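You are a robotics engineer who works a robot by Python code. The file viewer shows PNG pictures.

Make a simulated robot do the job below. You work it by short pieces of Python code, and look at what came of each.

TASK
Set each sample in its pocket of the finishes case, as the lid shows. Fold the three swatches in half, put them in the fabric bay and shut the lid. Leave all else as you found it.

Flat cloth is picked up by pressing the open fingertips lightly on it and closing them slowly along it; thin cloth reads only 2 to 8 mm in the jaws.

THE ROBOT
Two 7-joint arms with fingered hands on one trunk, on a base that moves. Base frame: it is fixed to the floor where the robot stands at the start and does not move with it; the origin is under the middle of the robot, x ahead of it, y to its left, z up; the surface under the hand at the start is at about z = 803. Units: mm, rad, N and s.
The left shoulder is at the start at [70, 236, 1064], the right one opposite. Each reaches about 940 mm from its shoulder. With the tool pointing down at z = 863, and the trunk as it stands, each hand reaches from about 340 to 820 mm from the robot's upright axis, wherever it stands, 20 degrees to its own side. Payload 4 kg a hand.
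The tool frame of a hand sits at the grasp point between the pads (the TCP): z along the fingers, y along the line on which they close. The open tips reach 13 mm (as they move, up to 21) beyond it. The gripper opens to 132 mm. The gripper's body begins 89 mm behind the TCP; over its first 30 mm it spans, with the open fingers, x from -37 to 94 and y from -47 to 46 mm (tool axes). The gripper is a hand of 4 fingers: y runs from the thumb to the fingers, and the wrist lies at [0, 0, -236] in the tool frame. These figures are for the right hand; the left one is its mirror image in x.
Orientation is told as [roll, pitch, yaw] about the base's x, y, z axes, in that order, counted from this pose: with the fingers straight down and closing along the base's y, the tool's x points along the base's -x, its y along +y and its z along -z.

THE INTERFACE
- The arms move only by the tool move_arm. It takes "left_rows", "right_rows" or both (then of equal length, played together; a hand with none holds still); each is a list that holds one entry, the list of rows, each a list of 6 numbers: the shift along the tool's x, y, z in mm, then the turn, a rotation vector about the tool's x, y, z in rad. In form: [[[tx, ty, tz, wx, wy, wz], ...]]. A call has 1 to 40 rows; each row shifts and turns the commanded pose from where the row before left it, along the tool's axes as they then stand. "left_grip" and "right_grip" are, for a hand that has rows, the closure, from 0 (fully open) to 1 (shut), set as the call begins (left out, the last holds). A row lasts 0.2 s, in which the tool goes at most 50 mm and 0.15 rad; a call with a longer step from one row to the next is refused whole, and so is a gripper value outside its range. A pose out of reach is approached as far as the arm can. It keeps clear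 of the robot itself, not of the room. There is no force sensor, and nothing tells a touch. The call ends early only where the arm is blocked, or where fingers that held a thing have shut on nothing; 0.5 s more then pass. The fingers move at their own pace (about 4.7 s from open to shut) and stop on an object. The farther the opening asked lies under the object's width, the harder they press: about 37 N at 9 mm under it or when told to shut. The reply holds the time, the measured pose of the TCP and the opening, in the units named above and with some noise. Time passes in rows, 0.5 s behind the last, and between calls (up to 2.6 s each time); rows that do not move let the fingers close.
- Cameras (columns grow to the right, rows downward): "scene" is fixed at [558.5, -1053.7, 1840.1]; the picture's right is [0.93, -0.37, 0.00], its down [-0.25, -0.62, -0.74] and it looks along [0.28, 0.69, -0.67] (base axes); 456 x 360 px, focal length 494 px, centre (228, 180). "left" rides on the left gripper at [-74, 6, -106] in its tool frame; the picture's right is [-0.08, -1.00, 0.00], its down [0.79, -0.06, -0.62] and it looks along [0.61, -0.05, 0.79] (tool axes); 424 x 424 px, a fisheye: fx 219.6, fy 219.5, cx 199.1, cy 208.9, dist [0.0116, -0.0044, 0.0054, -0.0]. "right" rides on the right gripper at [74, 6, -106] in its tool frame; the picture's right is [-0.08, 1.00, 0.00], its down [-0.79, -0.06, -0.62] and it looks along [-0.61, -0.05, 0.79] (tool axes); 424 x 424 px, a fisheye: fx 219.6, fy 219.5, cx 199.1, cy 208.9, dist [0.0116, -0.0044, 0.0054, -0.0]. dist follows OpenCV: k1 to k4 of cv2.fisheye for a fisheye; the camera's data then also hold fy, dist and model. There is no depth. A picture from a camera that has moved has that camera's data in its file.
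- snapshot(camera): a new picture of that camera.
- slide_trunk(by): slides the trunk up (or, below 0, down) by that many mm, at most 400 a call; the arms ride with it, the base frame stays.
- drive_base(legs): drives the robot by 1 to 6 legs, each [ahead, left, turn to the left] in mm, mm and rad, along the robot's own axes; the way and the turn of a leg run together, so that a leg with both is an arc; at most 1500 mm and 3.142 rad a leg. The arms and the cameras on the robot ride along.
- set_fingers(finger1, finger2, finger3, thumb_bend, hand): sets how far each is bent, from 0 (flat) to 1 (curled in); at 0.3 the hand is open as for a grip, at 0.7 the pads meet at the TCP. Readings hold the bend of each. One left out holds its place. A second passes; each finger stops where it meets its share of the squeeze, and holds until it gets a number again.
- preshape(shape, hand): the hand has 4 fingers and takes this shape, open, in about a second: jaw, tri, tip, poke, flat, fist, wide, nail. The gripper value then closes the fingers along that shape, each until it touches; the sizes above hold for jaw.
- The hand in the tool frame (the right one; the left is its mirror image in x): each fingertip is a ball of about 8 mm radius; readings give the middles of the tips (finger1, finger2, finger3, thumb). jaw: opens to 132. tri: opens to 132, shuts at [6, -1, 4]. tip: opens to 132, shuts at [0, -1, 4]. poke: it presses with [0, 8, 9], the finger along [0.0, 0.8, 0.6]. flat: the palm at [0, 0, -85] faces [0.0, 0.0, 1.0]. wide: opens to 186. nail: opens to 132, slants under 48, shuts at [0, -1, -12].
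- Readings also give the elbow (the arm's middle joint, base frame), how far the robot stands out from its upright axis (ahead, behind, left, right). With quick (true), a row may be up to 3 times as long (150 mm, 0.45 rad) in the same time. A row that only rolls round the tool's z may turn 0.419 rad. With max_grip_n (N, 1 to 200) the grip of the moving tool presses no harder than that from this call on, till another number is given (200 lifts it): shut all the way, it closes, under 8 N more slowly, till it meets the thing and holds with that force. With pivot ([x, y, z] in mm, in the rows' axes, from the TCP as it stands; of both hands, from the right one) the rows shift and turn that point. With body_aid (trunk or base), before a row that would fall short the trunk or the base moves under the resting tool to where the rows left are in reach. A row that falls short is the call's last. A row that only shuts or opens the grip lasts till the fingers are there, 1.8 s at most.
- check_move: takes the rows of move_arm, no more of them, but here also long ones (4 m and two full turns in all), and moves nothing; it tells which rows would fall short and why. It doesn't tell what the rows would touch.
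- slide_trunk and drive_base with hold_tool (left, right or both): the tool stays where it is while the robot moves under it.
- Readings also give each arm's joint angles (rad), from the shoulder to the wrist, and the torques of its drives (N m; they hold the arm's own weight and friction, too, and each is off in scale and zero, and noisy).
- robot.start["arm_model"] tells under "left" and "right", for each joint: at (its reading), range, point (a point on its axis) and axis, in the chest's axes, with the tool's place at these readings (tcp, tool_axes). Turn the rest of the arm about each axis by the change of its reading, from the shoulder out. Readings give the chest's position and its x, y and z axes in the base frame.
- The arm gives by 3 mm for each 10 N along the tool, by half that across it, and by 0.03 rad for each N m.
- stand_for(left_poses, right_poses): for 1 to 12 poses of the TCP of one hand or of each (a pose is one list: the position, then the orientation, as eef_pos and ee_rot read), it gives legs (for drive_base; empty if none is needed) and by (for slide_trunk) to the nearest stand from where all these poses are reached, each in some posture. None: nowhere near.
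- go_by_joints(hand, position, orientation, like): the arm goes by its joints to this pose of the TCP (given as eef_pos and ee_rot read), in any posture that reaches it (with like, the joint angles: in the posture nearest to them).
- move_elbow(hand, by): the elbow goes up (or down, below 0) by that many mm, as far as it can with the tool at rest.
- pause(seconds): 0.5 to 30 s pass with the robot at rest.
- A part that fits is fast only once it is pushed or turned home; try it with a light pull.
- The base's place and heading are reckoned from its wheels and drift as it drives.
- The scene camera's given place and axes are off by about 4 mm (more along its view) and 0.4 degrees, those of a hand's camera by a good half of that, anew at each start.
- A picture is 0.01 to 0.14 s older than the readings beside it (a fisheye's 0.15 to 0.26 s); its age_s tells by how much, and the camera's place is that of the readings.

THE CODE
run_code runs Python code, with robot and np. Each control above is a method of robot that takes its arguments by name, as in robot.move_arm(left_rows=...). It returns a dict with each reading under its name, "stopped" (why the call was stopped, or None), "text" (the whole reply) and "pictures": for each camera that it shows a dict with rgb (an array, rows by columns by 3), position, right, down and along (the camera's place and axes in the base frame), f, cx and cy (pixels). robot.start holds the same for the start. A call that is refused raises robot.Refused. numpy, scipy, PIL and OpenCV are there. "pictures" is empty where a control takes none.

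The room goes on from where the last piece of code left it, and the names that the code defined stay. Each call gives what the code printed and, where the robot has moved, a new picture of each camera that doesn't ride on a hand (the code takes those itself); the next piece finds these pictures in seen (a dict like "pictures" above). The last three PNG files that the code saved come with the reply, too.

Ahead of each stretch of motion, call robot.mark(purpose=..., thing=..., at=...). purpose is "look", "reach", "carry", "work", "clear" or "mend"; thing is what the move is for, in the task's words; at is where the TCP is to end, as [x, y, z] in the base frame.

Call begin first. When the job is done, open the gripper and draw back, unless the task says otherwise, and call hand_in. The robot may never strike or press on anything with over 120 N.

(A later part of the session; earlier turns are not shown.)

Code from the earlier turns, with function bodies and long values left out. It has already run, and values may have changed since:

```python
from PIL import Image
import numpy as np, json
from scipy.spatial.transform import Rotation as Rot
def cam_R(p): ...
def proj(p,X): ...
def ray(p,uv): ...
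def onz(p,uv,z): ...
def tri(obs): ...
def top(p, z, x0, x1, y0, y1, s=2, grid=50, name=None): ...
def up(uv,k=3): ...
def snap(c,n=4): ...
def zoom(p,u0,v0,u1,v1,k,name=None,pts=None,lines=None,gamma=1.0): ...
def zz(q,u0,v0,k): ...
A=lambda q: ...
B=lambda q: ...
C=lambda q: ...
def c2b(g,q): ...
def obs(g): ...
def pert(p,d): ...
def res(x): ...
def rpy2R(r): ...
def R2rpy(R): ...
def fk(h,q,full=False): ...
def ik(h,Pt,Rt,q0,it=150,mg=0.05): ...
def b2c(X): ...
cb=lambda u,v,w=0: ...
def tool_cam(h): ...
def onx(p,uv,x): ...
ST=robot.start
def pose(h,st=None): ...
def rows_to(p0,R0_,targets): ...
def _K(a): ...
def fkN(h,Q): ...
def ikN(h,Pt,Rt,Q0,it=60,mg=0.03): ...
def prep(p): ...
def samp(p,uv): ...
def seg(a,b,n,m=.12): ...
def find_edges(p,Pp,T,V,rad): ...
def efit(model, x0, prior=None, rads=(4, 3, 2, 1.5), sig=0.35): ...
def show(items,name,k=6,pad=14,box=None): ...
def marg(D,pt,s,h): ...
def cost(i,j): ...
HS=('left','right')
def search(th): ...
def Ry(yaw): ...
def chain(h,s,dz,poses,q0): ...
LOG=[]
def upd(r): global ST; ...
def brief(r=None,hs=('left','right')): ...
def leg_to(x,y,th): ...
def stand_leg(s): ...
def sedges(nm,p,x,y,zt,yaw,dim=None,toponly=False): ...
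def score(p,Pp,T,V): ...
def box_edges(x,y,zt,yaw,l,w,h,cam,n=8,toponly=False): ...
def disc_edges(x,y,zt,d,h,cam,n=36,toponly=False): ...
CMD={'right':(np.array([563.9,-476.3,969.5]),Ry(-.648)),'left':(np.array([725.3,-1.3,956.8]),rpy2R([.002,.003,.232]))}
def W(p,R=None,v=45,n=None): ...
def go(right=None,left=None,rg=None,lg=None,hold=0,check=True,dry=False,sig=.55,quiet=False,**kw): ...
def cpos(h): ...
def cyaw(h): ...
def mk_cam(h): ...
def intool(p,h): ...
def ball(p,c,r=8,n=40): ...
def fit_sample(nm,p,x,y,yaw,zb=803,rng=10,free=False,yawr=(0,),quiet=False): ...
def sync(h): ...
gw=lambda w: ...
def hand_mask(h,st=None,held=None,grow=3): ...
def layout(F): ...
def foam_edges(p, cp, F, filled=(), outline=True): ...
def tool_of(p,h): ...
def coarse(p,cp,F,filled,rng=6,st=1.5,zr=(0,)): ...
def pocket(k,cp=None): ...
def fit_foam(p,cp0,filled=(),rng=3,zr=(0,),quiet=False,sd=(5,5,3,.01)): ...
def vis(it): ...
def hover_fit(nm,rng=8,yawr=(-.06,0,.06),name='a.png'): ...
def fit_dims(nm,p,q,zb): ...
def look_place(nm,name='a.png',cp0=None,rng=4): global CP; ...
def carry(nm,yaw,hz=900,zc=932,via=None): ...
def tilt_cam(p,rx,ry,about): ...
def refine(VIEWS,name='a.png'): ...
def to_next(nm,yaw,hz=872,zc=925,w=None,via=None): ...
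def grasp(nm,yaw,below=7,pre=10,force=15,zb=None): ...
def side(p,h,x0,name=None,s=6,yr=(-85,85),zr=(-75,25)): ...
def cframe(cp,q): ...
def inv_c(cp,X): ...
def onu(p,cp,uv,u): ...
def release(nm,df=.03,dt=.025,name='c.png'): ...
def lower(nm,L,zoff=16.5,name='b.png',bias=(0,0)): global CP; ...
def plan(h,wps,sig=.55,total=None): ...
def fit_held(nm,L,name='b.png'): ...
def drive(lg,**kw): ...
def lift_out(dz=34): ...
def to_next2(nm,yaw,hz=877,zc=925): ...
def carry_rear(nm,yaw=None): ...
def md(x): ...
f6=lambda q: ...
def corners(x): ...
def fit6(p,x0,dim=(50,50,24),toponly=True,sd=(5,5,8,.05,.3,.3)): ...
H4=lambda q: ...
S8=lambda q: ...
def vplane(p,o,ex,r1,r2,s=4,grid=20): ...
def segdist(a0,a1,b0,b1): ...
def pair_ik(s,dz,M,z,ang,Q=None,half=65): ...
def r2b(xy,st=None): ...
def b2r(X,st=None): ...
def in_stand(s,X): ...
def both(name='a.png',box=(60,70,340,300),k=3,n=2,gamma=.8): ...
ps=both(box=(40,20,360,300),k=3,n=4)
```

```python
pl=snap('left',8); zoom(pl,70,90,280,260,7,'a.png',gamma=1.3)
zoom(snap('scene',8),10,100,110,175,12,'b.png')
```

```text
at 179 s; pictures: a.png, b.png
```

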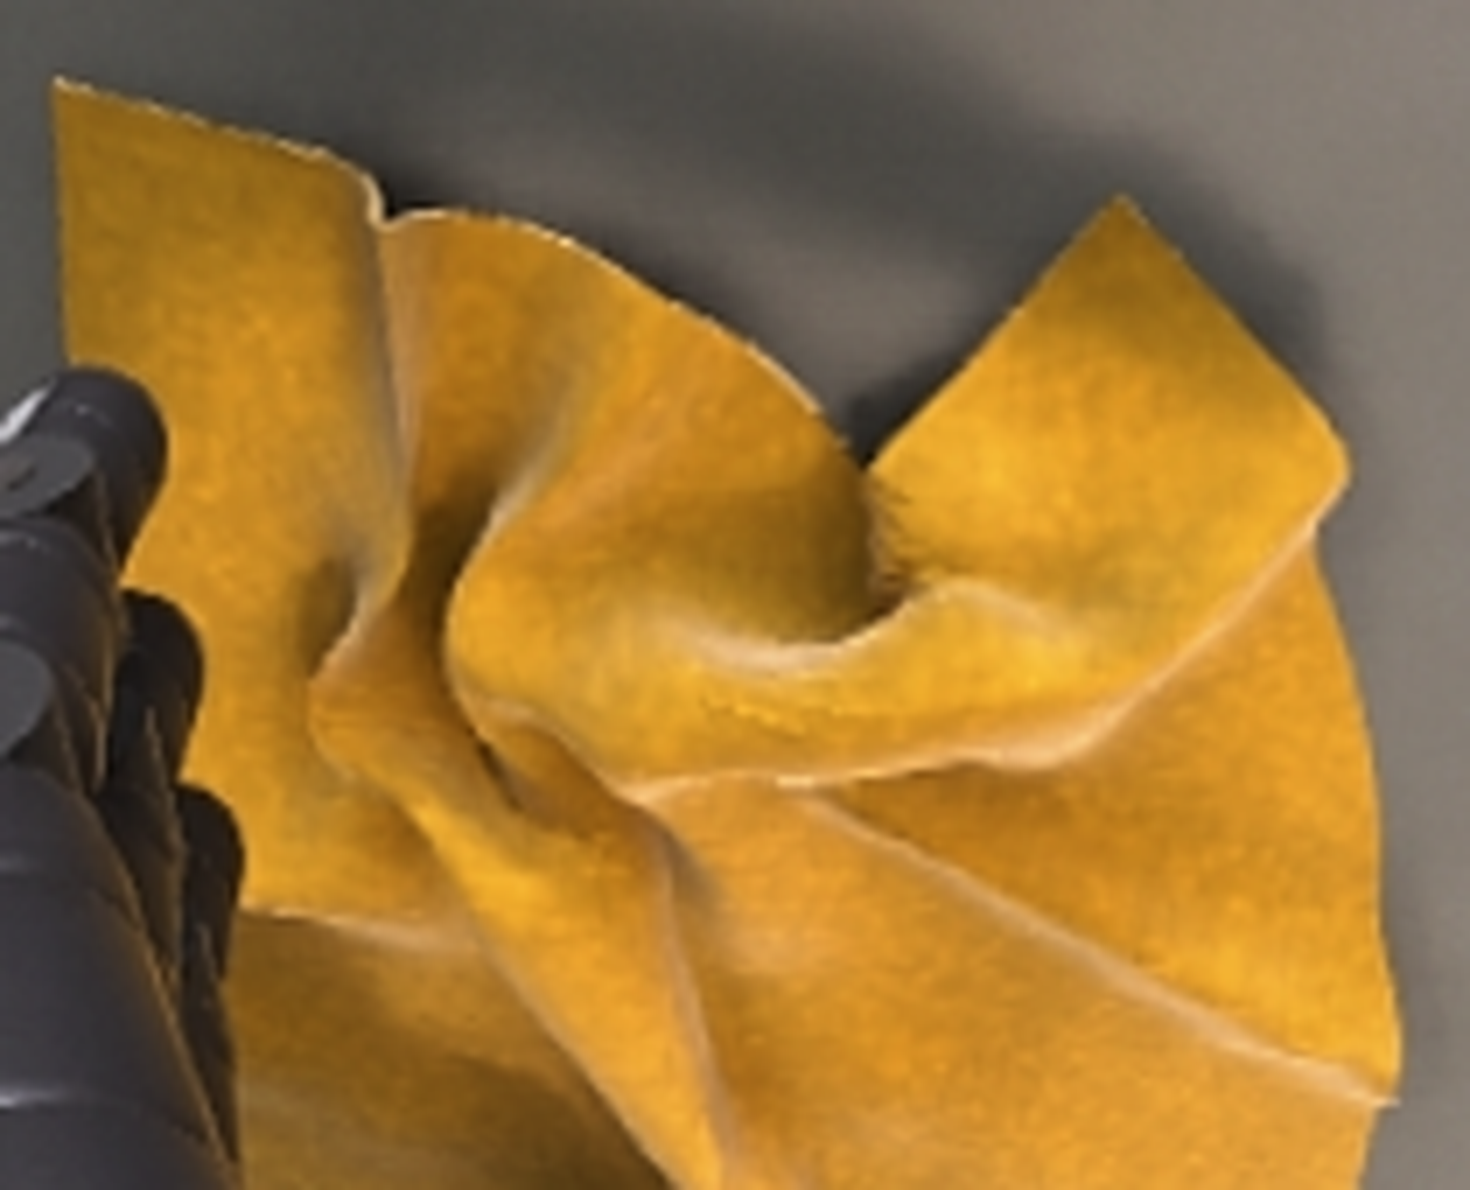

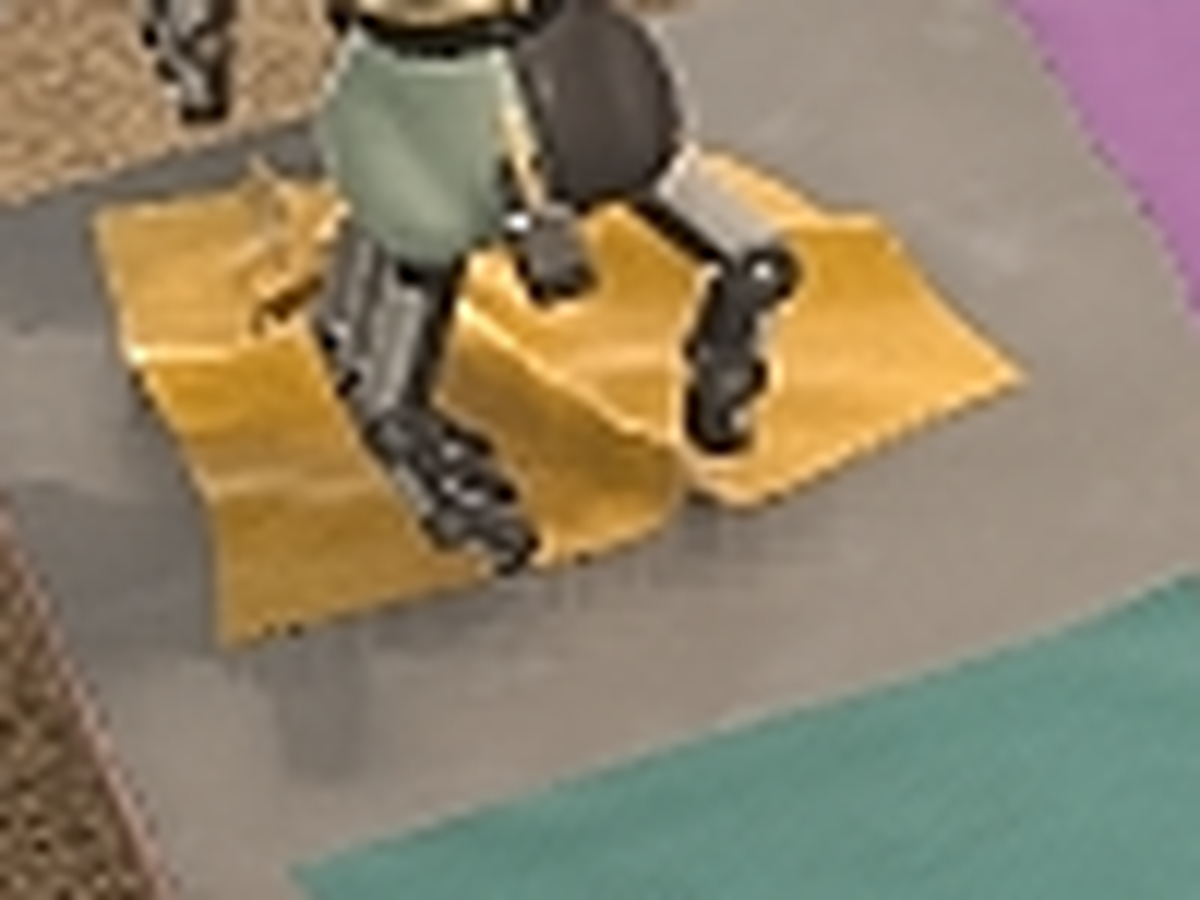

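```python
def RX(a): return Rot.from_rotvec([a,0,0]).as_matrix()
def RYt(a): return Rot.from_rotvec([0,a,0]).as_matrix()
Rt_=Ry(1.712)@RX(-.28); th=np.array([0,-76,4.1])
at=lambda X:np.array(X,float)-Rt_@th
Rr_=Ry(1.712)@RX(-.02)
go(left=[W(at((535,592,850)),Rt_,v=35),W(at((535,592,813.5)),v=10)],right=[W((524,418,840),Rr_,v=10),W((524,418,815),v=10)])
go(left=[W(at((606,600,813.8)),v=9)],right=[W((527,379,815),v=6)],rg=gw(76),check=False)
ps=both(box=(40,20,360,300),k=3,n=4)
Image.fromarray(np.concatenate([np.array(top(p,808,330,680,320,660,2.2)) for p in ps],1)).save('c.png')
```

```text
right rows 7 at [522.5 419.7 818.5] rot [0.02, 0.002, 1.705] err [-1.5  1.7  3.5] [-0.002 -0.    -0.007] w 47.8 bend [0.56, 0.56, 0.56, 0.55] t 180.7
left rows 7 at [462.2 582.5 839.4] rot [0.277, -0.002, 1.711] err [-1.6  0.6  1. ] [ 0.002 -0.003 -0.001] w 132.0 bend [0.3, 0.3, 0.3, 0.27] t 180.7
right rows 10 at [524.5 383.6 818.1] rot [0.026, -0.003, 1.704] err [-2.5  4.6  3.1] [ 0.002  0.006 -0.008] w 28.8 bend [0.61, 0.62, 0.6, 0.62] t 183.8
left rows 10 at [533.  591.1 838.9] rot [0.283, 0.0, 1.712] err [-1.8  1.2  0.2] [-0.     0.003 -0.   ] w 131.2 bend [0.3, 0.3, 0.3, 0.31] t 183.8
at 184 s; pictures: scene, a.png, c.png
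```

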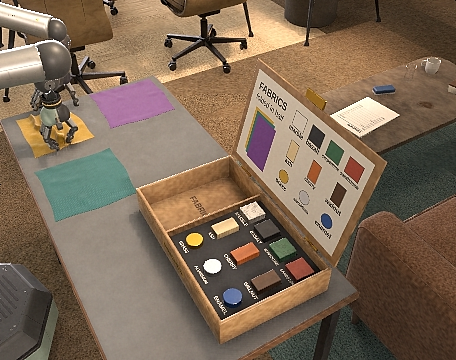

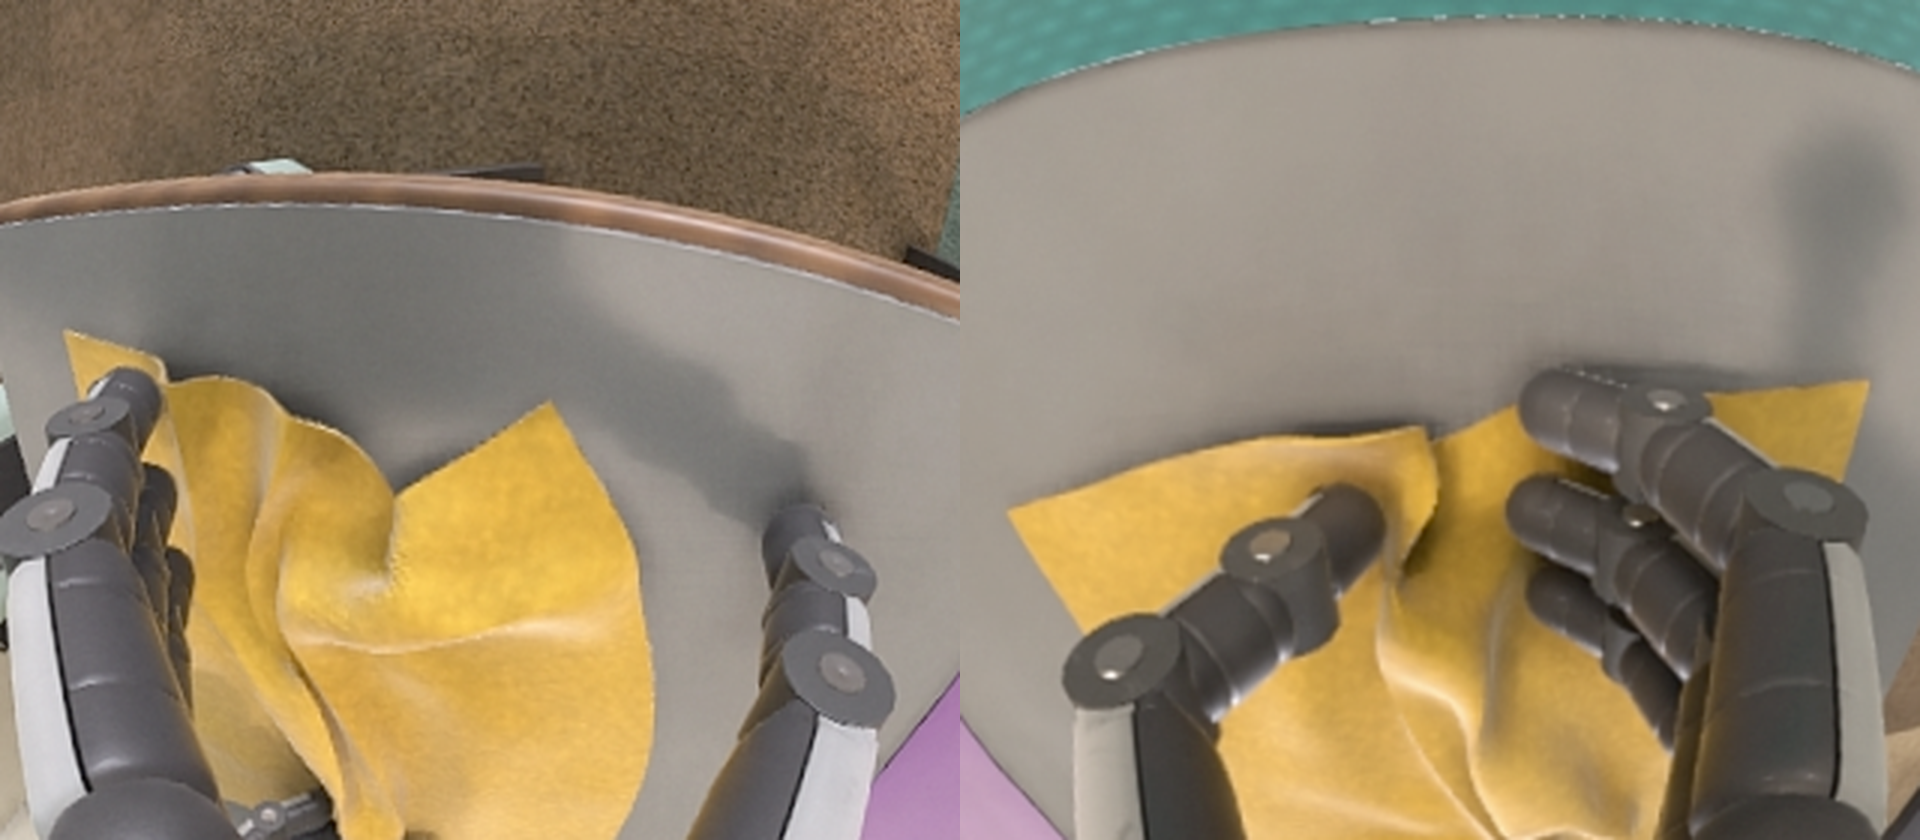

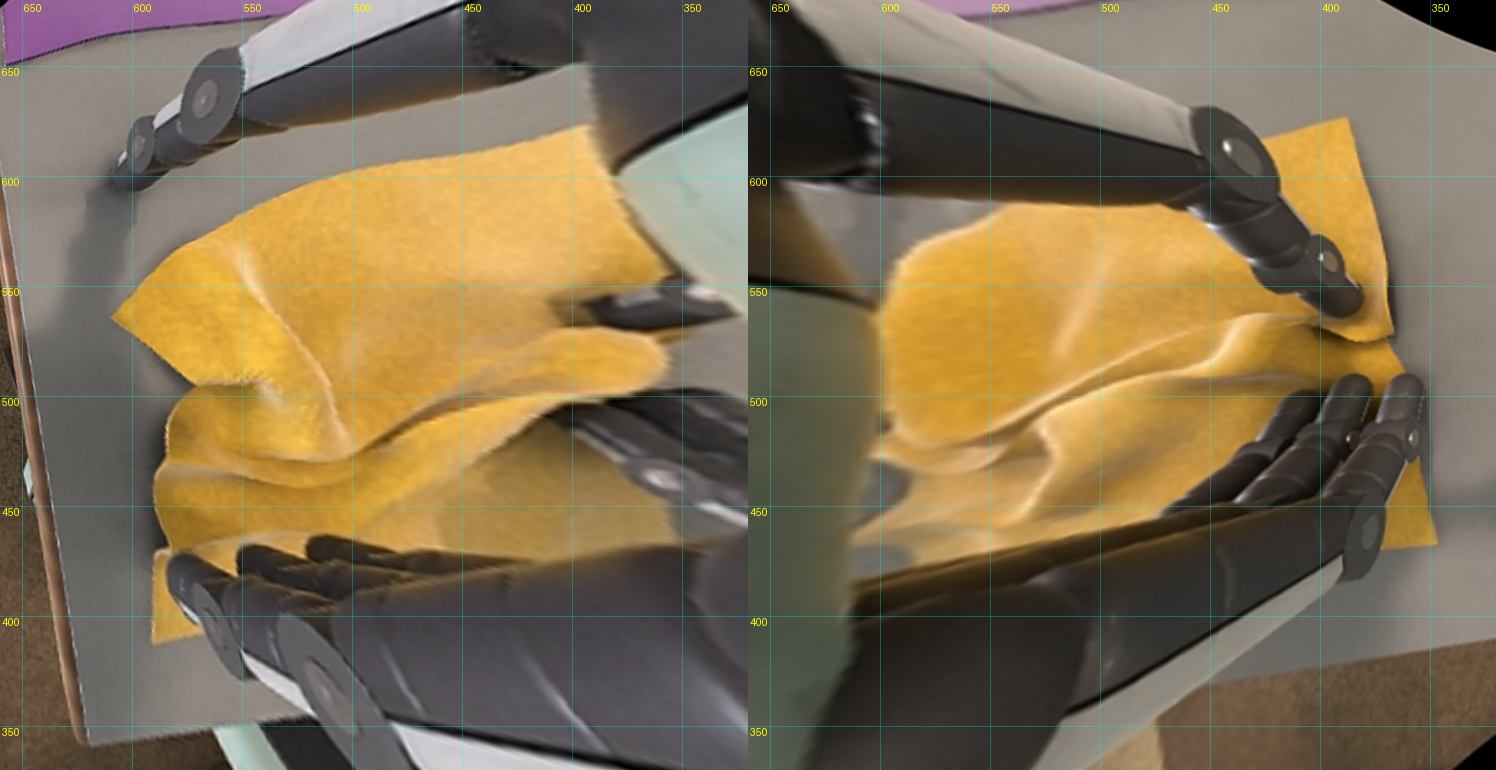

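```python
print(brief())
```

```text
left [533.0, 591.1, 838.9] [0.283, 0.0, 1.712] w 131.2 bend [0.3, 0.3, 0.3, 0.31] q [1.59, -0.136, -2.374, 0.744, -1.251, 0.745, -1.004]
right [524.5, 383.6, 818.1] [0.026, -0.003, 1.704] w 28.8 bend [0.61, 0.62, 0.6, 0.62] q [1.562, 0.403, -1.981, 1.7, -1.155, -0.038, 0.037]
t 183.8 base [37.0, 257.4, 0.454] chest [43.4, 261.2, 1263.6]
None
at 184 s; pictures: none, as the robot has not moved
```

```python
ps=both('a.png',box=(0,0,424,424),k=2,n=4)
sc=snap('scene',6)
zoom(sc,0,0,456,360,2,'b.png',gamma=.8)
i1=top(ps[0],806,330,700,300,680,2.2); i2=top(ps[1],806,330,700,300,680,2.2)
Image.fromarray(np.concatenate([np.array(i1),np.array(i2)],1)).save('c.png')
print(HS)
```

```text
('left', 'right')
at 184 s; pictures: a.png, b.png, c.png
```

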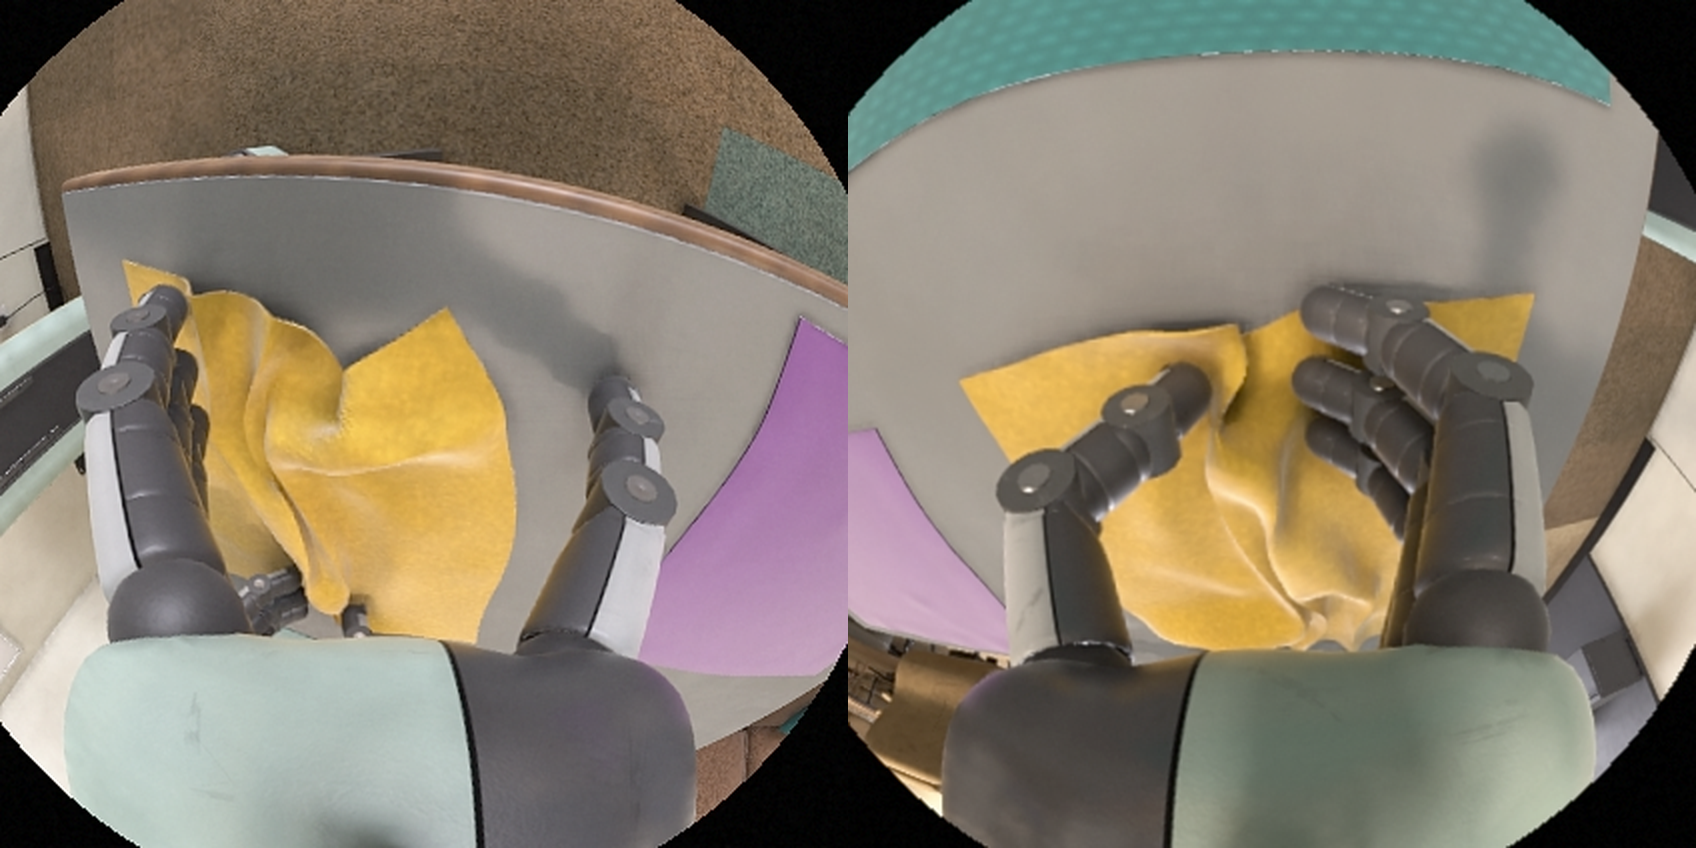

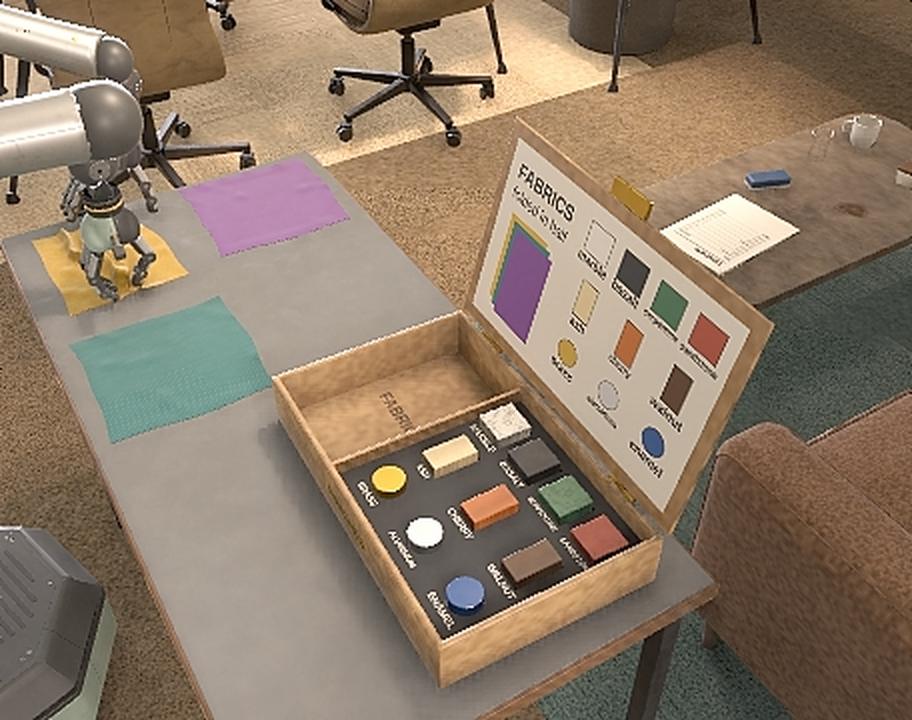

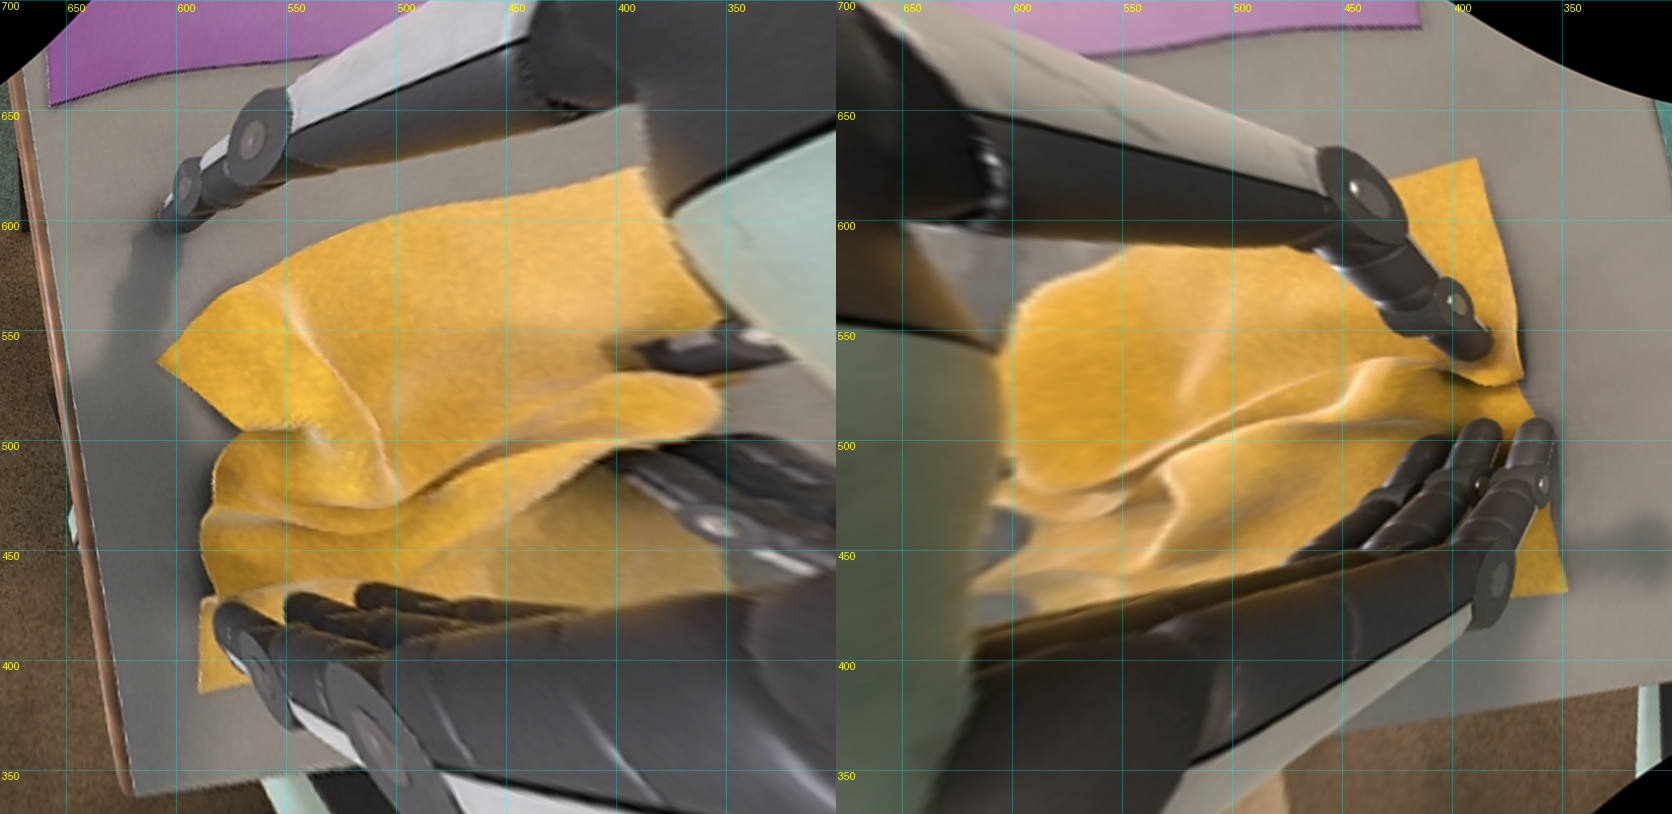

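```python
ps=[snap(h,8) for h in HS]
zoom(ps[0],50,110,280,330,5,'a.png',gamma=1.2)
zoom(ps[1],50,130,350,330,5,'b.png',gamma=1.2)
zoom(sc,0,70,130,180,9,'c.png',gamma=1.0)
print(LOG[-1].keys())
for L in LOG[-12:]: print(L['time_s'],L['right_eef_pos'],L['right_width'],L['right_bend'],'|',L['left_eef_pos'],L['left_width'],L['left_bend'])
```

```text
dict_keys(['stopped', 'time_s', 'left_eef_pos', 'left_ee_rot', 'left_width', 'left_shape', 'left_bend', 'left_fingertips', 'left_joint angles', 'left_joint torques', 'left_elbow', 'right_eef_pos', 'right_ee_rot', 'right_width', 'right_shape', 'right_bend', 'right_fingertips', 'right_joint angles', 'right_joint torques', 'right_elbow', "left joints allow a turn about the tool's z of", "right joints allow a turn about the tool's z of", 'trunk travel left (down, up)', 'robot x, y, heading', 'stands out', 'chest position', 'chest axes'])
160.0 [518.8, 403.3, 935.3] 46.0 [0.56, 0.56, 0.56, 0.56] | [498.5, 551.6, 935.0] 45.4 [0.56, 0.56, 0.56, 0.56]
161.7 [519.9, 399.3, 819.1] 46.2 [0.56, 0.56, 0.56, 0.56] | [499.5, 543.0, 819.9] 45.6 [0.56, 0.56, 0.56, 0.56]
164.2 [518.4, 399.3, 818.7] 14.4 [0.65, 0.68, 0.63, 0.69] | [500.6, 543.0, 820.5] 16.0 [0.6, 0.58, 0.6, 0.7]
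167.1 [520.1, 399.3, 827.0] 47.6 [0.56, 0.56, 0.56, 0.56] | [500.2, 542.7, 821.0] 0.2 [0.75, 0.58, 0.74, 0.94]
168.9 [520.1, 399.4, 827.0] 47.6 [0.56, 0.56, 0.56, 0.56] | [499.6, 542.1, 846.4] 0.4 [0.76, 0.58, 0.75, 0.96]
170.2 [520.1, 399.4, 826.9] 47.6 [0.56, 0.56, 0.56, 0.56] | [499.6, 542.0, 846.4] 30.2 [0.63, 0.57, 0.62, 0.63]
171.4 [520.1, 399.4, 826.9] 47.6 [0.56, 0.56, 0.56, 0.56] | [496.1, 562.9, 885.0] 34.2 [0.62, 0.57, 0.62, 0.62]
172.9 [519.6, 399.0, 827.4] 47.6 [0.56, 0.56, 0.56, 0.56] | [488.0, 574.8, 820.1] 45.6 [0.57, 0.56, 0.56, 0.56]
177.6 [519.8, 399.1, 827.3] 47.6 [0.56, 0.56, 0.56, 0.56] | [500.7, 580.2, 817.8] 131.8 [0.3, 0.3, 0.3, 0.25]
178.8 [520.1, 399.3, 827.1] 47.6 [0.56, 0.56, 0.56, 0.56] | [508.7, 576.6, 880.0] 131.6 [0.3, 0.3, 0.3, 0.3]
180.7 [522.5, 419.7, 818.5] 47.8 [0.56, 0.56, 0.56, 0.55] | [462.2, 582.5, 839.4] 132.0 [0.3, 0.3, 0.3, 0.27]
183.8 [524.5, 383.6, 818.1] 28.8 [0.61, 0.62, 0.6, 0.62] | [533.0, 591.1, 838.9] 131.2 [0.3, 0.3, 0.3, 0.31]
at 184 s; pictures: a.png, b.png, c.png
```

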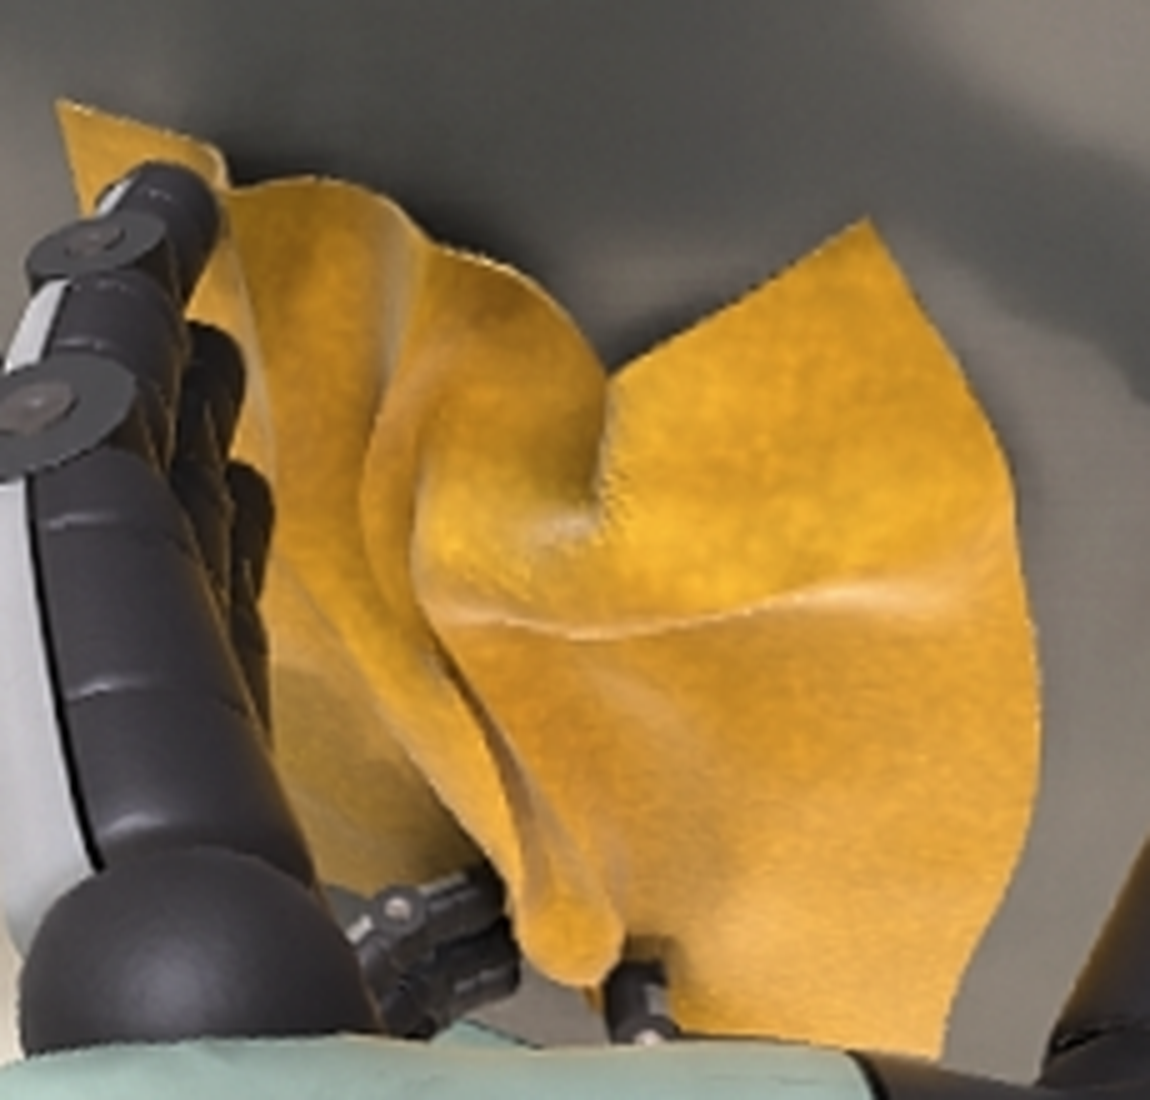

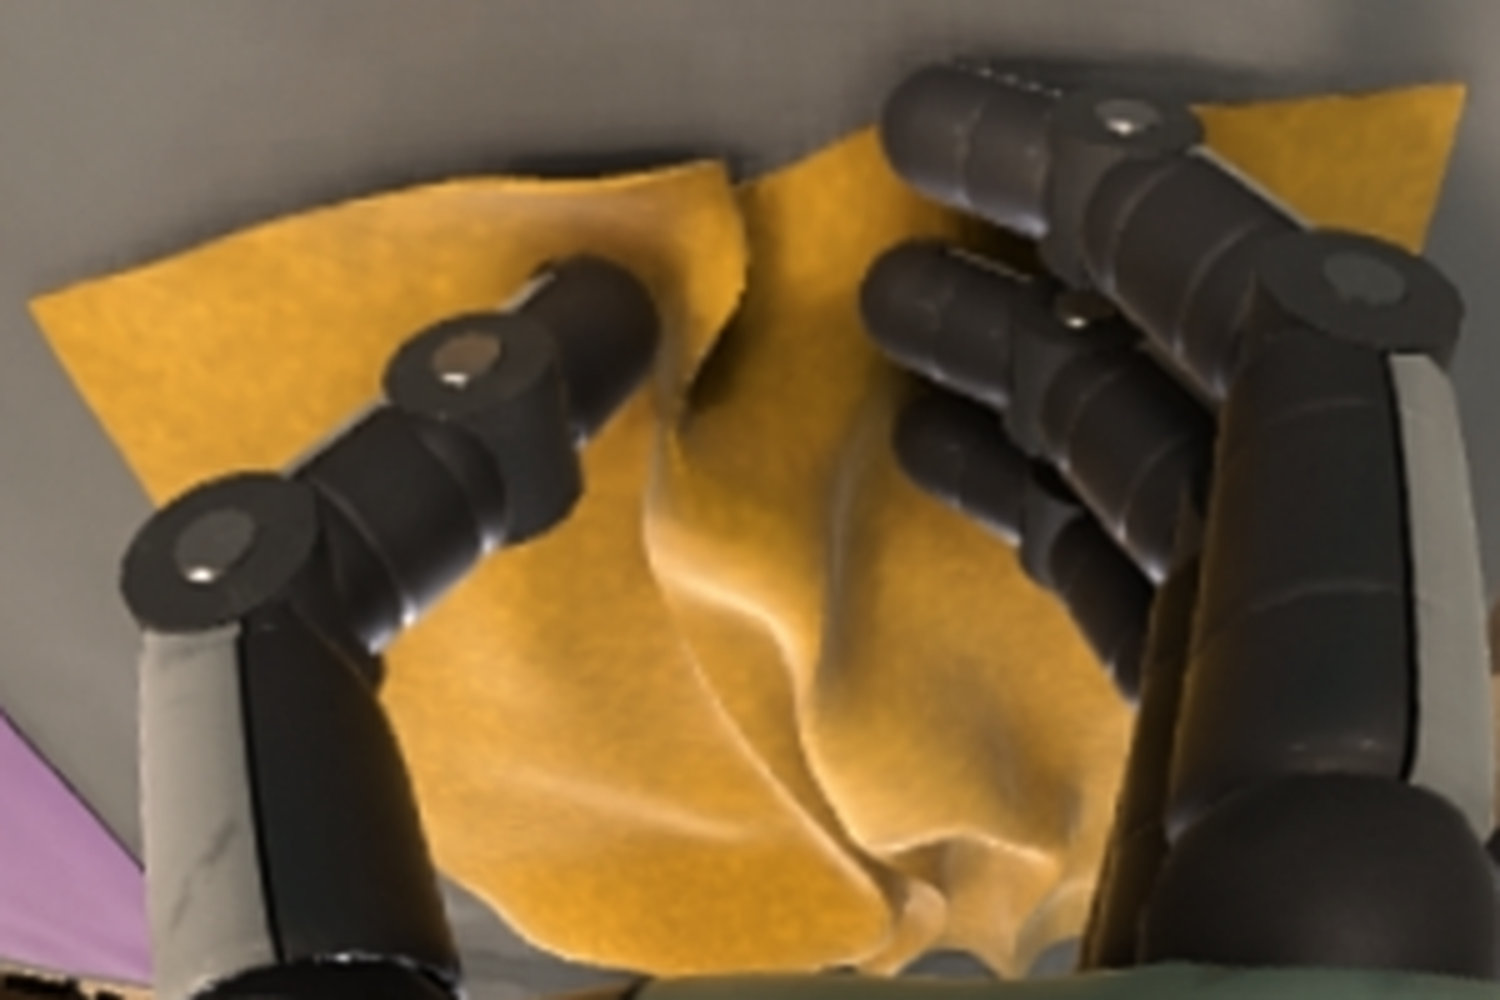

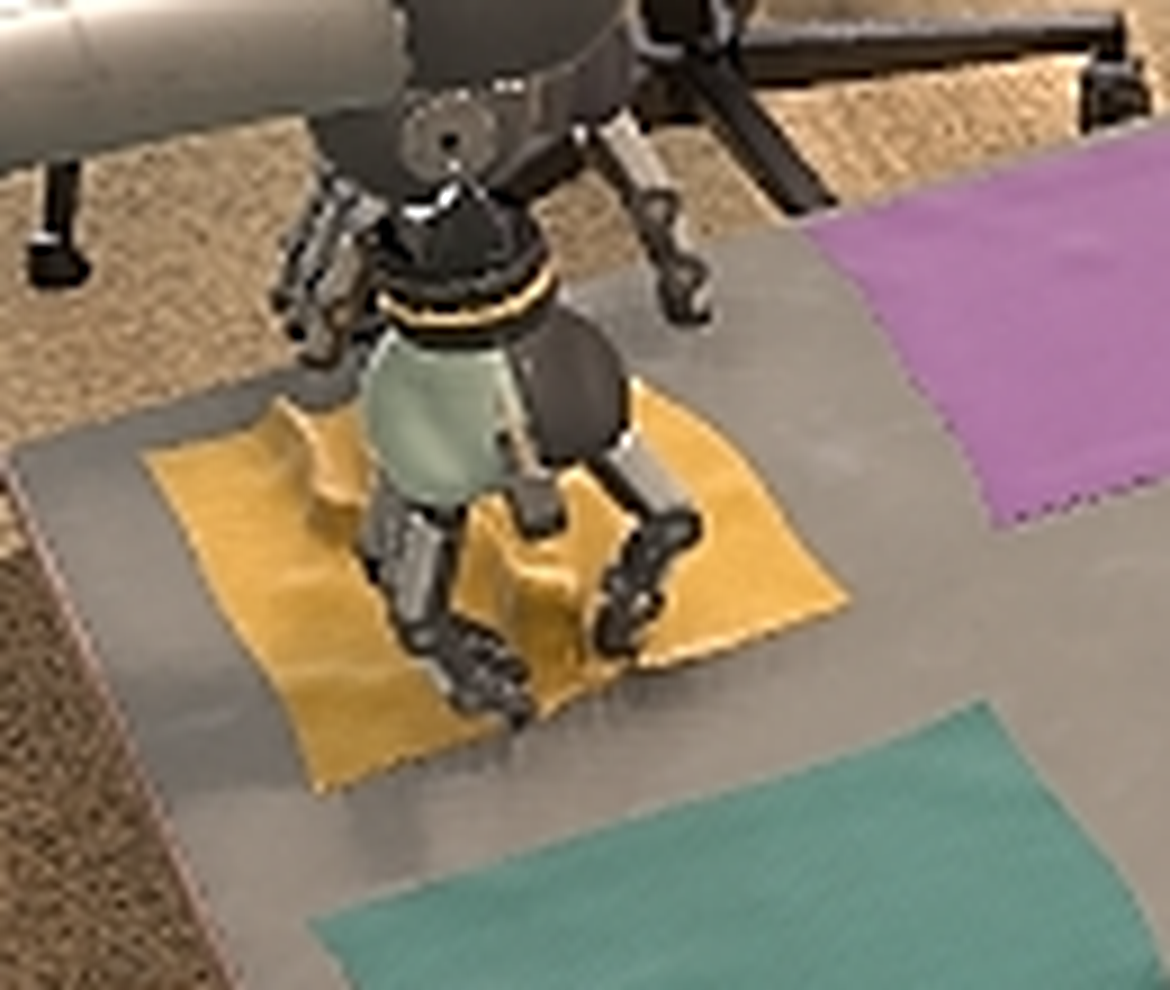

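```python
for L in LOG[-13:]:
    for h in HS:
        R=rpy2R(L[h+'_ee_rot']); T=np.array(L[h+'_fingertips'])
        print(L['time_s'],h,L[h+'_width'],np.round(T,1).tolist() , np.round(L[h+'_joint torques'],1).tolist() if h=='left' else '')
print(CMD)
```

```text
157.2 left 45.4 [[-22.7, 31.5, 5.2], [0.0, 31.4, 5.1], [23.3, 30.9, 5.0], [0.3, -32.3, 4.5]] [21.3, -1.6, 13.6, -0.4, -0.1, -0.3, -0.1]
157.2 right 46.0 [[23.3, 31.5, 5.3], [0.4, 31.8, 4.9], [-22.9, 31.2, 4.7], [-0.4, -32.3, 3.1]] 
160.0 left 45.4 [[-22.7, 31.5, 5.2], [0.0, 31.4, 5.1], [23.3, 30.9, 5.0], [0.3, -32.3, 4.5]] [22.3, 1.6, 13.8, -0.1, -0.5, -0.3, 0.1]
160.0 right 46.0 [[23.3, 31.5, 5.3], [0.4, 31.8, 4.9], [-22.9, 31.2, 4.7], [-0.4, -32.3, 3.1]] 
161.7 left 45.6 [[-22.7, 31.5, 5.2], [0.0, 31.4, 5.1], [23.3, 30.9, 5.0], [0.3, -32.3, 4.5]] [19.5, -1.9, 11.3, 0.2, 0.1, 0.0, -0.1]
161.7 right 46.2 [[23.3, 31.5, 5.3], [0.4, 31.8, 4.9], [-22.7, 30.0, 4.9], [-0.4, -32.3, 3.1]] 
164.2 left 16.0 [[-23.1, 24.8, 5.7], [0.0, 28.6, 4.4], [22.5, 24.7, 5.2], [0.1, -9.6, 3.5]] [17.1, -0.9, 8.7, 1.1, -0.6, 0.6, -0.1]
164.2 right 14.4 [[22.9, 17.5, 3.3], [-0.8, 11.5, 5.0], [-21.8, 19.9, 2.9], [0.4, -4.4, 0.2]] 
167.1 left 0.2 [[-23.4, -2.0, -2.0], [0.1, 26.7, 6.6], [22.6, 2.3, -0.7], [0.3, 14.5, -4.1]] [19.4, -0.6, 10.3, 0.9, -0.6, 0.3, 0.0]
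167.1 right 47.6 [[23.3, 31.8, 5.9], [0.3, 31.4, 5.2], [-22.3, 32.6, 4.9], [0.2, -34.2, 4.5]] 
168.9 left 0.4 [[-23.4, -2.0, -2.0], [-0.1, 28.6, 5.9], [22.5, 0.2, -1.8], [-0.1, 15.0, -5.5]] [22.0, -1.4, 12.9, 0.5, -0.4, -0.1, 0.0]
168.9 right 47.6 [[23.3, 31.8, 5.9], [0.3, 31.4, 5.2], [-22.3, 32.6, 4.9], [0.2, -34.2, 4.5]] 
170.2 left 30.2 [[-23.8, 20.9, 5.2], [0.0, 29.5, 5.5], [23.6, 20.8, 4.1], [0.4, -18.0, 1.5]] [21.3, -0.9, 12.7, -0.5, -0.3, -0.1, 0.0]
170.2 right 47.6 [[23.3, 31.8, 5.9], [0.3, 31.4, 5.2], [-22.3, 32.6, 4.9], [0.2, -34.2, 4.5]] 
171.4 left 34.2 [[-23.8, 20.9, 5.2], [0.0, 29.5, 5.5], [23.6, 20.8, 4.1], [0.2, -22.6, 4.4]] [22.5, 0.4, 12.6, -0.2, -0.3, 0.0, -0.0]
171.4 right 47.6 [[23.3, 31.8, 5.9], [0.3, 31.4, 5.2], [-22.3, 32.6, 4.9], [0.2, -34.2, 4.5]] 
172.9 left 45.6 [[-23.2, 29.9, 4.8], [0.0, 30.7, 5.3], [23.7, 31.1, 4.9], [-0.6, -31.9, 3.4]] [18.1, -1.4, 9.8, -0.3, -0.1, -0.4, 0.0]
172.9 right 47.6 [[23.3, 31.8, 5.9], [0.3, 31.4, 5.2], [-22.3, 32.6, 4.9], [0.2, -34.2, 4.5]] 
177.6 left 131.8 [[-23.4, 73.6, 4.8], [0.8, 73.6, 5.4], [23.4, 73.3, 4.9], [0.1, -75.1, 3.9]] [20.9, 0.8, 10.9, -0.7, 0.2, -1.1, -0.0]
177.6 right 47.6 [[23.3, 31.8, 5.9], [0.3, 31.4, 5.2], [-22.3, 32.6, 4.9], [0.2, -34.2, 4.5]] 
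178.8 left 131.6 [[-22.8, 73.7, 6.3], [-0.1, 73.9, 5.9], [22.9, 73.3, 6.6], [-0.3, -75.2, 3.9]] [21.5, -1.1, 13.0, -0.4, -0.3, -0.0, -0.0]
178.8 right 47.6 [[23.3, 31.8, 5.9], [0.3, 31.4, 5.2], [-22.3, 32.6, 4.9], [0.2, -34.2, 4.5]] 
180.7 left 132.0 [[-22.8, 73.7, 6.3], [-0.1, 73.9, 5.9], [22.9, 73.3, 6.6], [0.0, -76.2, 3.0]] [22.0, 0.5, 10.1, -1.2, -0.6, -0.2, 0.1]
180.7 right 47.8 [[23.3, 31.8, 5.9], [0.3, 31.4, 5.2], [-22.3, 32.6, 4.9], [0.1, -33.0, 3.7]] 
183.8 left 131.2 [[-22.8, 73.7, 6.3], [-0.1, 73.9, 5.9], [22.9, 73.3, 6.6], [-0.4, -75.8, 3.0]] [25.0, -0.0, 6.9, -3.5, -0.6, -0.1, -0.0]
183.8 right 28.8 [[22.9, 24.5, 5.1], [-0.1, 21.3, 4.7], [-22.4, 25.2, 4.9], [-0.9, -19.3, 2.0]] 
{'right': (array([527., 379., 815.]), array([[ 0.14073491, -0.98984931, -0.01979963],
       [-0.99004731, -0.14070676, -0.00281451],
       [ 0.        ,  0.01999867, -0.99980001]])), 'left': (array([534.80851414, 589.88015301, 838.74335659]), array([[ 0.14073491, -0.95149036, -0.27360517],
       [-0.99004731, -0.13525405, -0.03889289],
       [ 0.        ,  0.27635565, -0.96105544]]))}
at 184 s; pictures: none, as the robot has not moved
```

```python
RL=CMD['left'][1]; TH=np.array([0,-76,4.])
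tc=lambda x,y,z,R=RL: np.array([x,y,z])-R@TH
robot.mark(purpose='mend',thing='yellow swatch',at=tc(610,595,811.5).tolist())
r=go(left=[W(tc(600,597,834),RL,30),W(tc(545,575,840),RL,35),W(tc(537,572,824),RL,15),W(tc(537,572,812),RL,6),W(tc(537,572,812),RL,6,1),W(tc(560,579,812),RL,6)])
ps=both('a.png',box=(40,100,340,330),k=3,n=3,gamma=1.0)
print(ST['left_fingertips'],ST['left_joint torques'])
```

```text
left rows 12 at [486.2 569.9 838.6] rot [0.273, 0.0, 1.71] err [-2.6  1.   1.8] [ 0.001 -0.007 -0.002] w 132.0 bend [0.3, 0.3, 0.3, 0.29] t 186.6
[[-22.8, 73.7, 6.3], [-0.1, 73.9, 5.9], [22.9, 73.3, 6.6], [0.6, -76.1, 2.8]] [22.22, -0.44, 9.09, -2.23, 0.1, -0.5, 0.03]
at 187 s; pictures: scene, a.png
```

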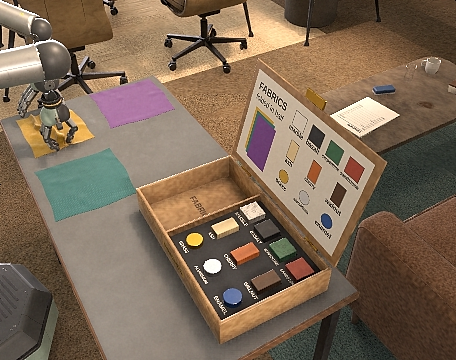

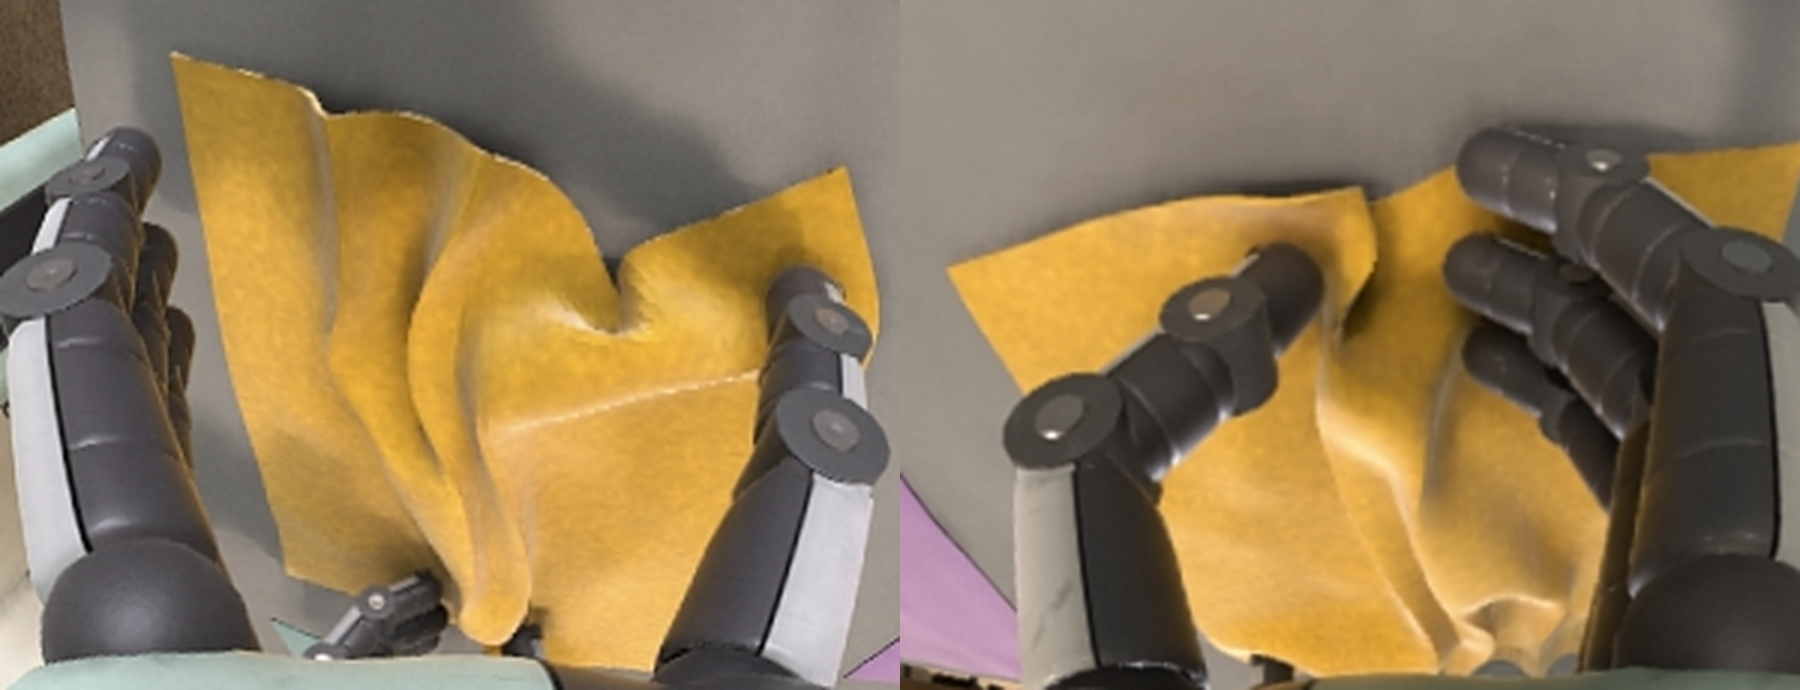

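```python
def tops(ps,box=(330,700,300,680),s=2.2,z=806,name='c.png'):
    Image.fromarray(np.concatenate([np.array(top(p,z,*box,s)) for p in ps],1)).save(name)
pL=snap('left',6)
top(pL,807,370,640,450,660,4,name='a.png')
zoom(pL,90,100,350,260,6,'b.png',gamma=1.2)
```

```text
at 187 s; pictures: a.png, b.png
```

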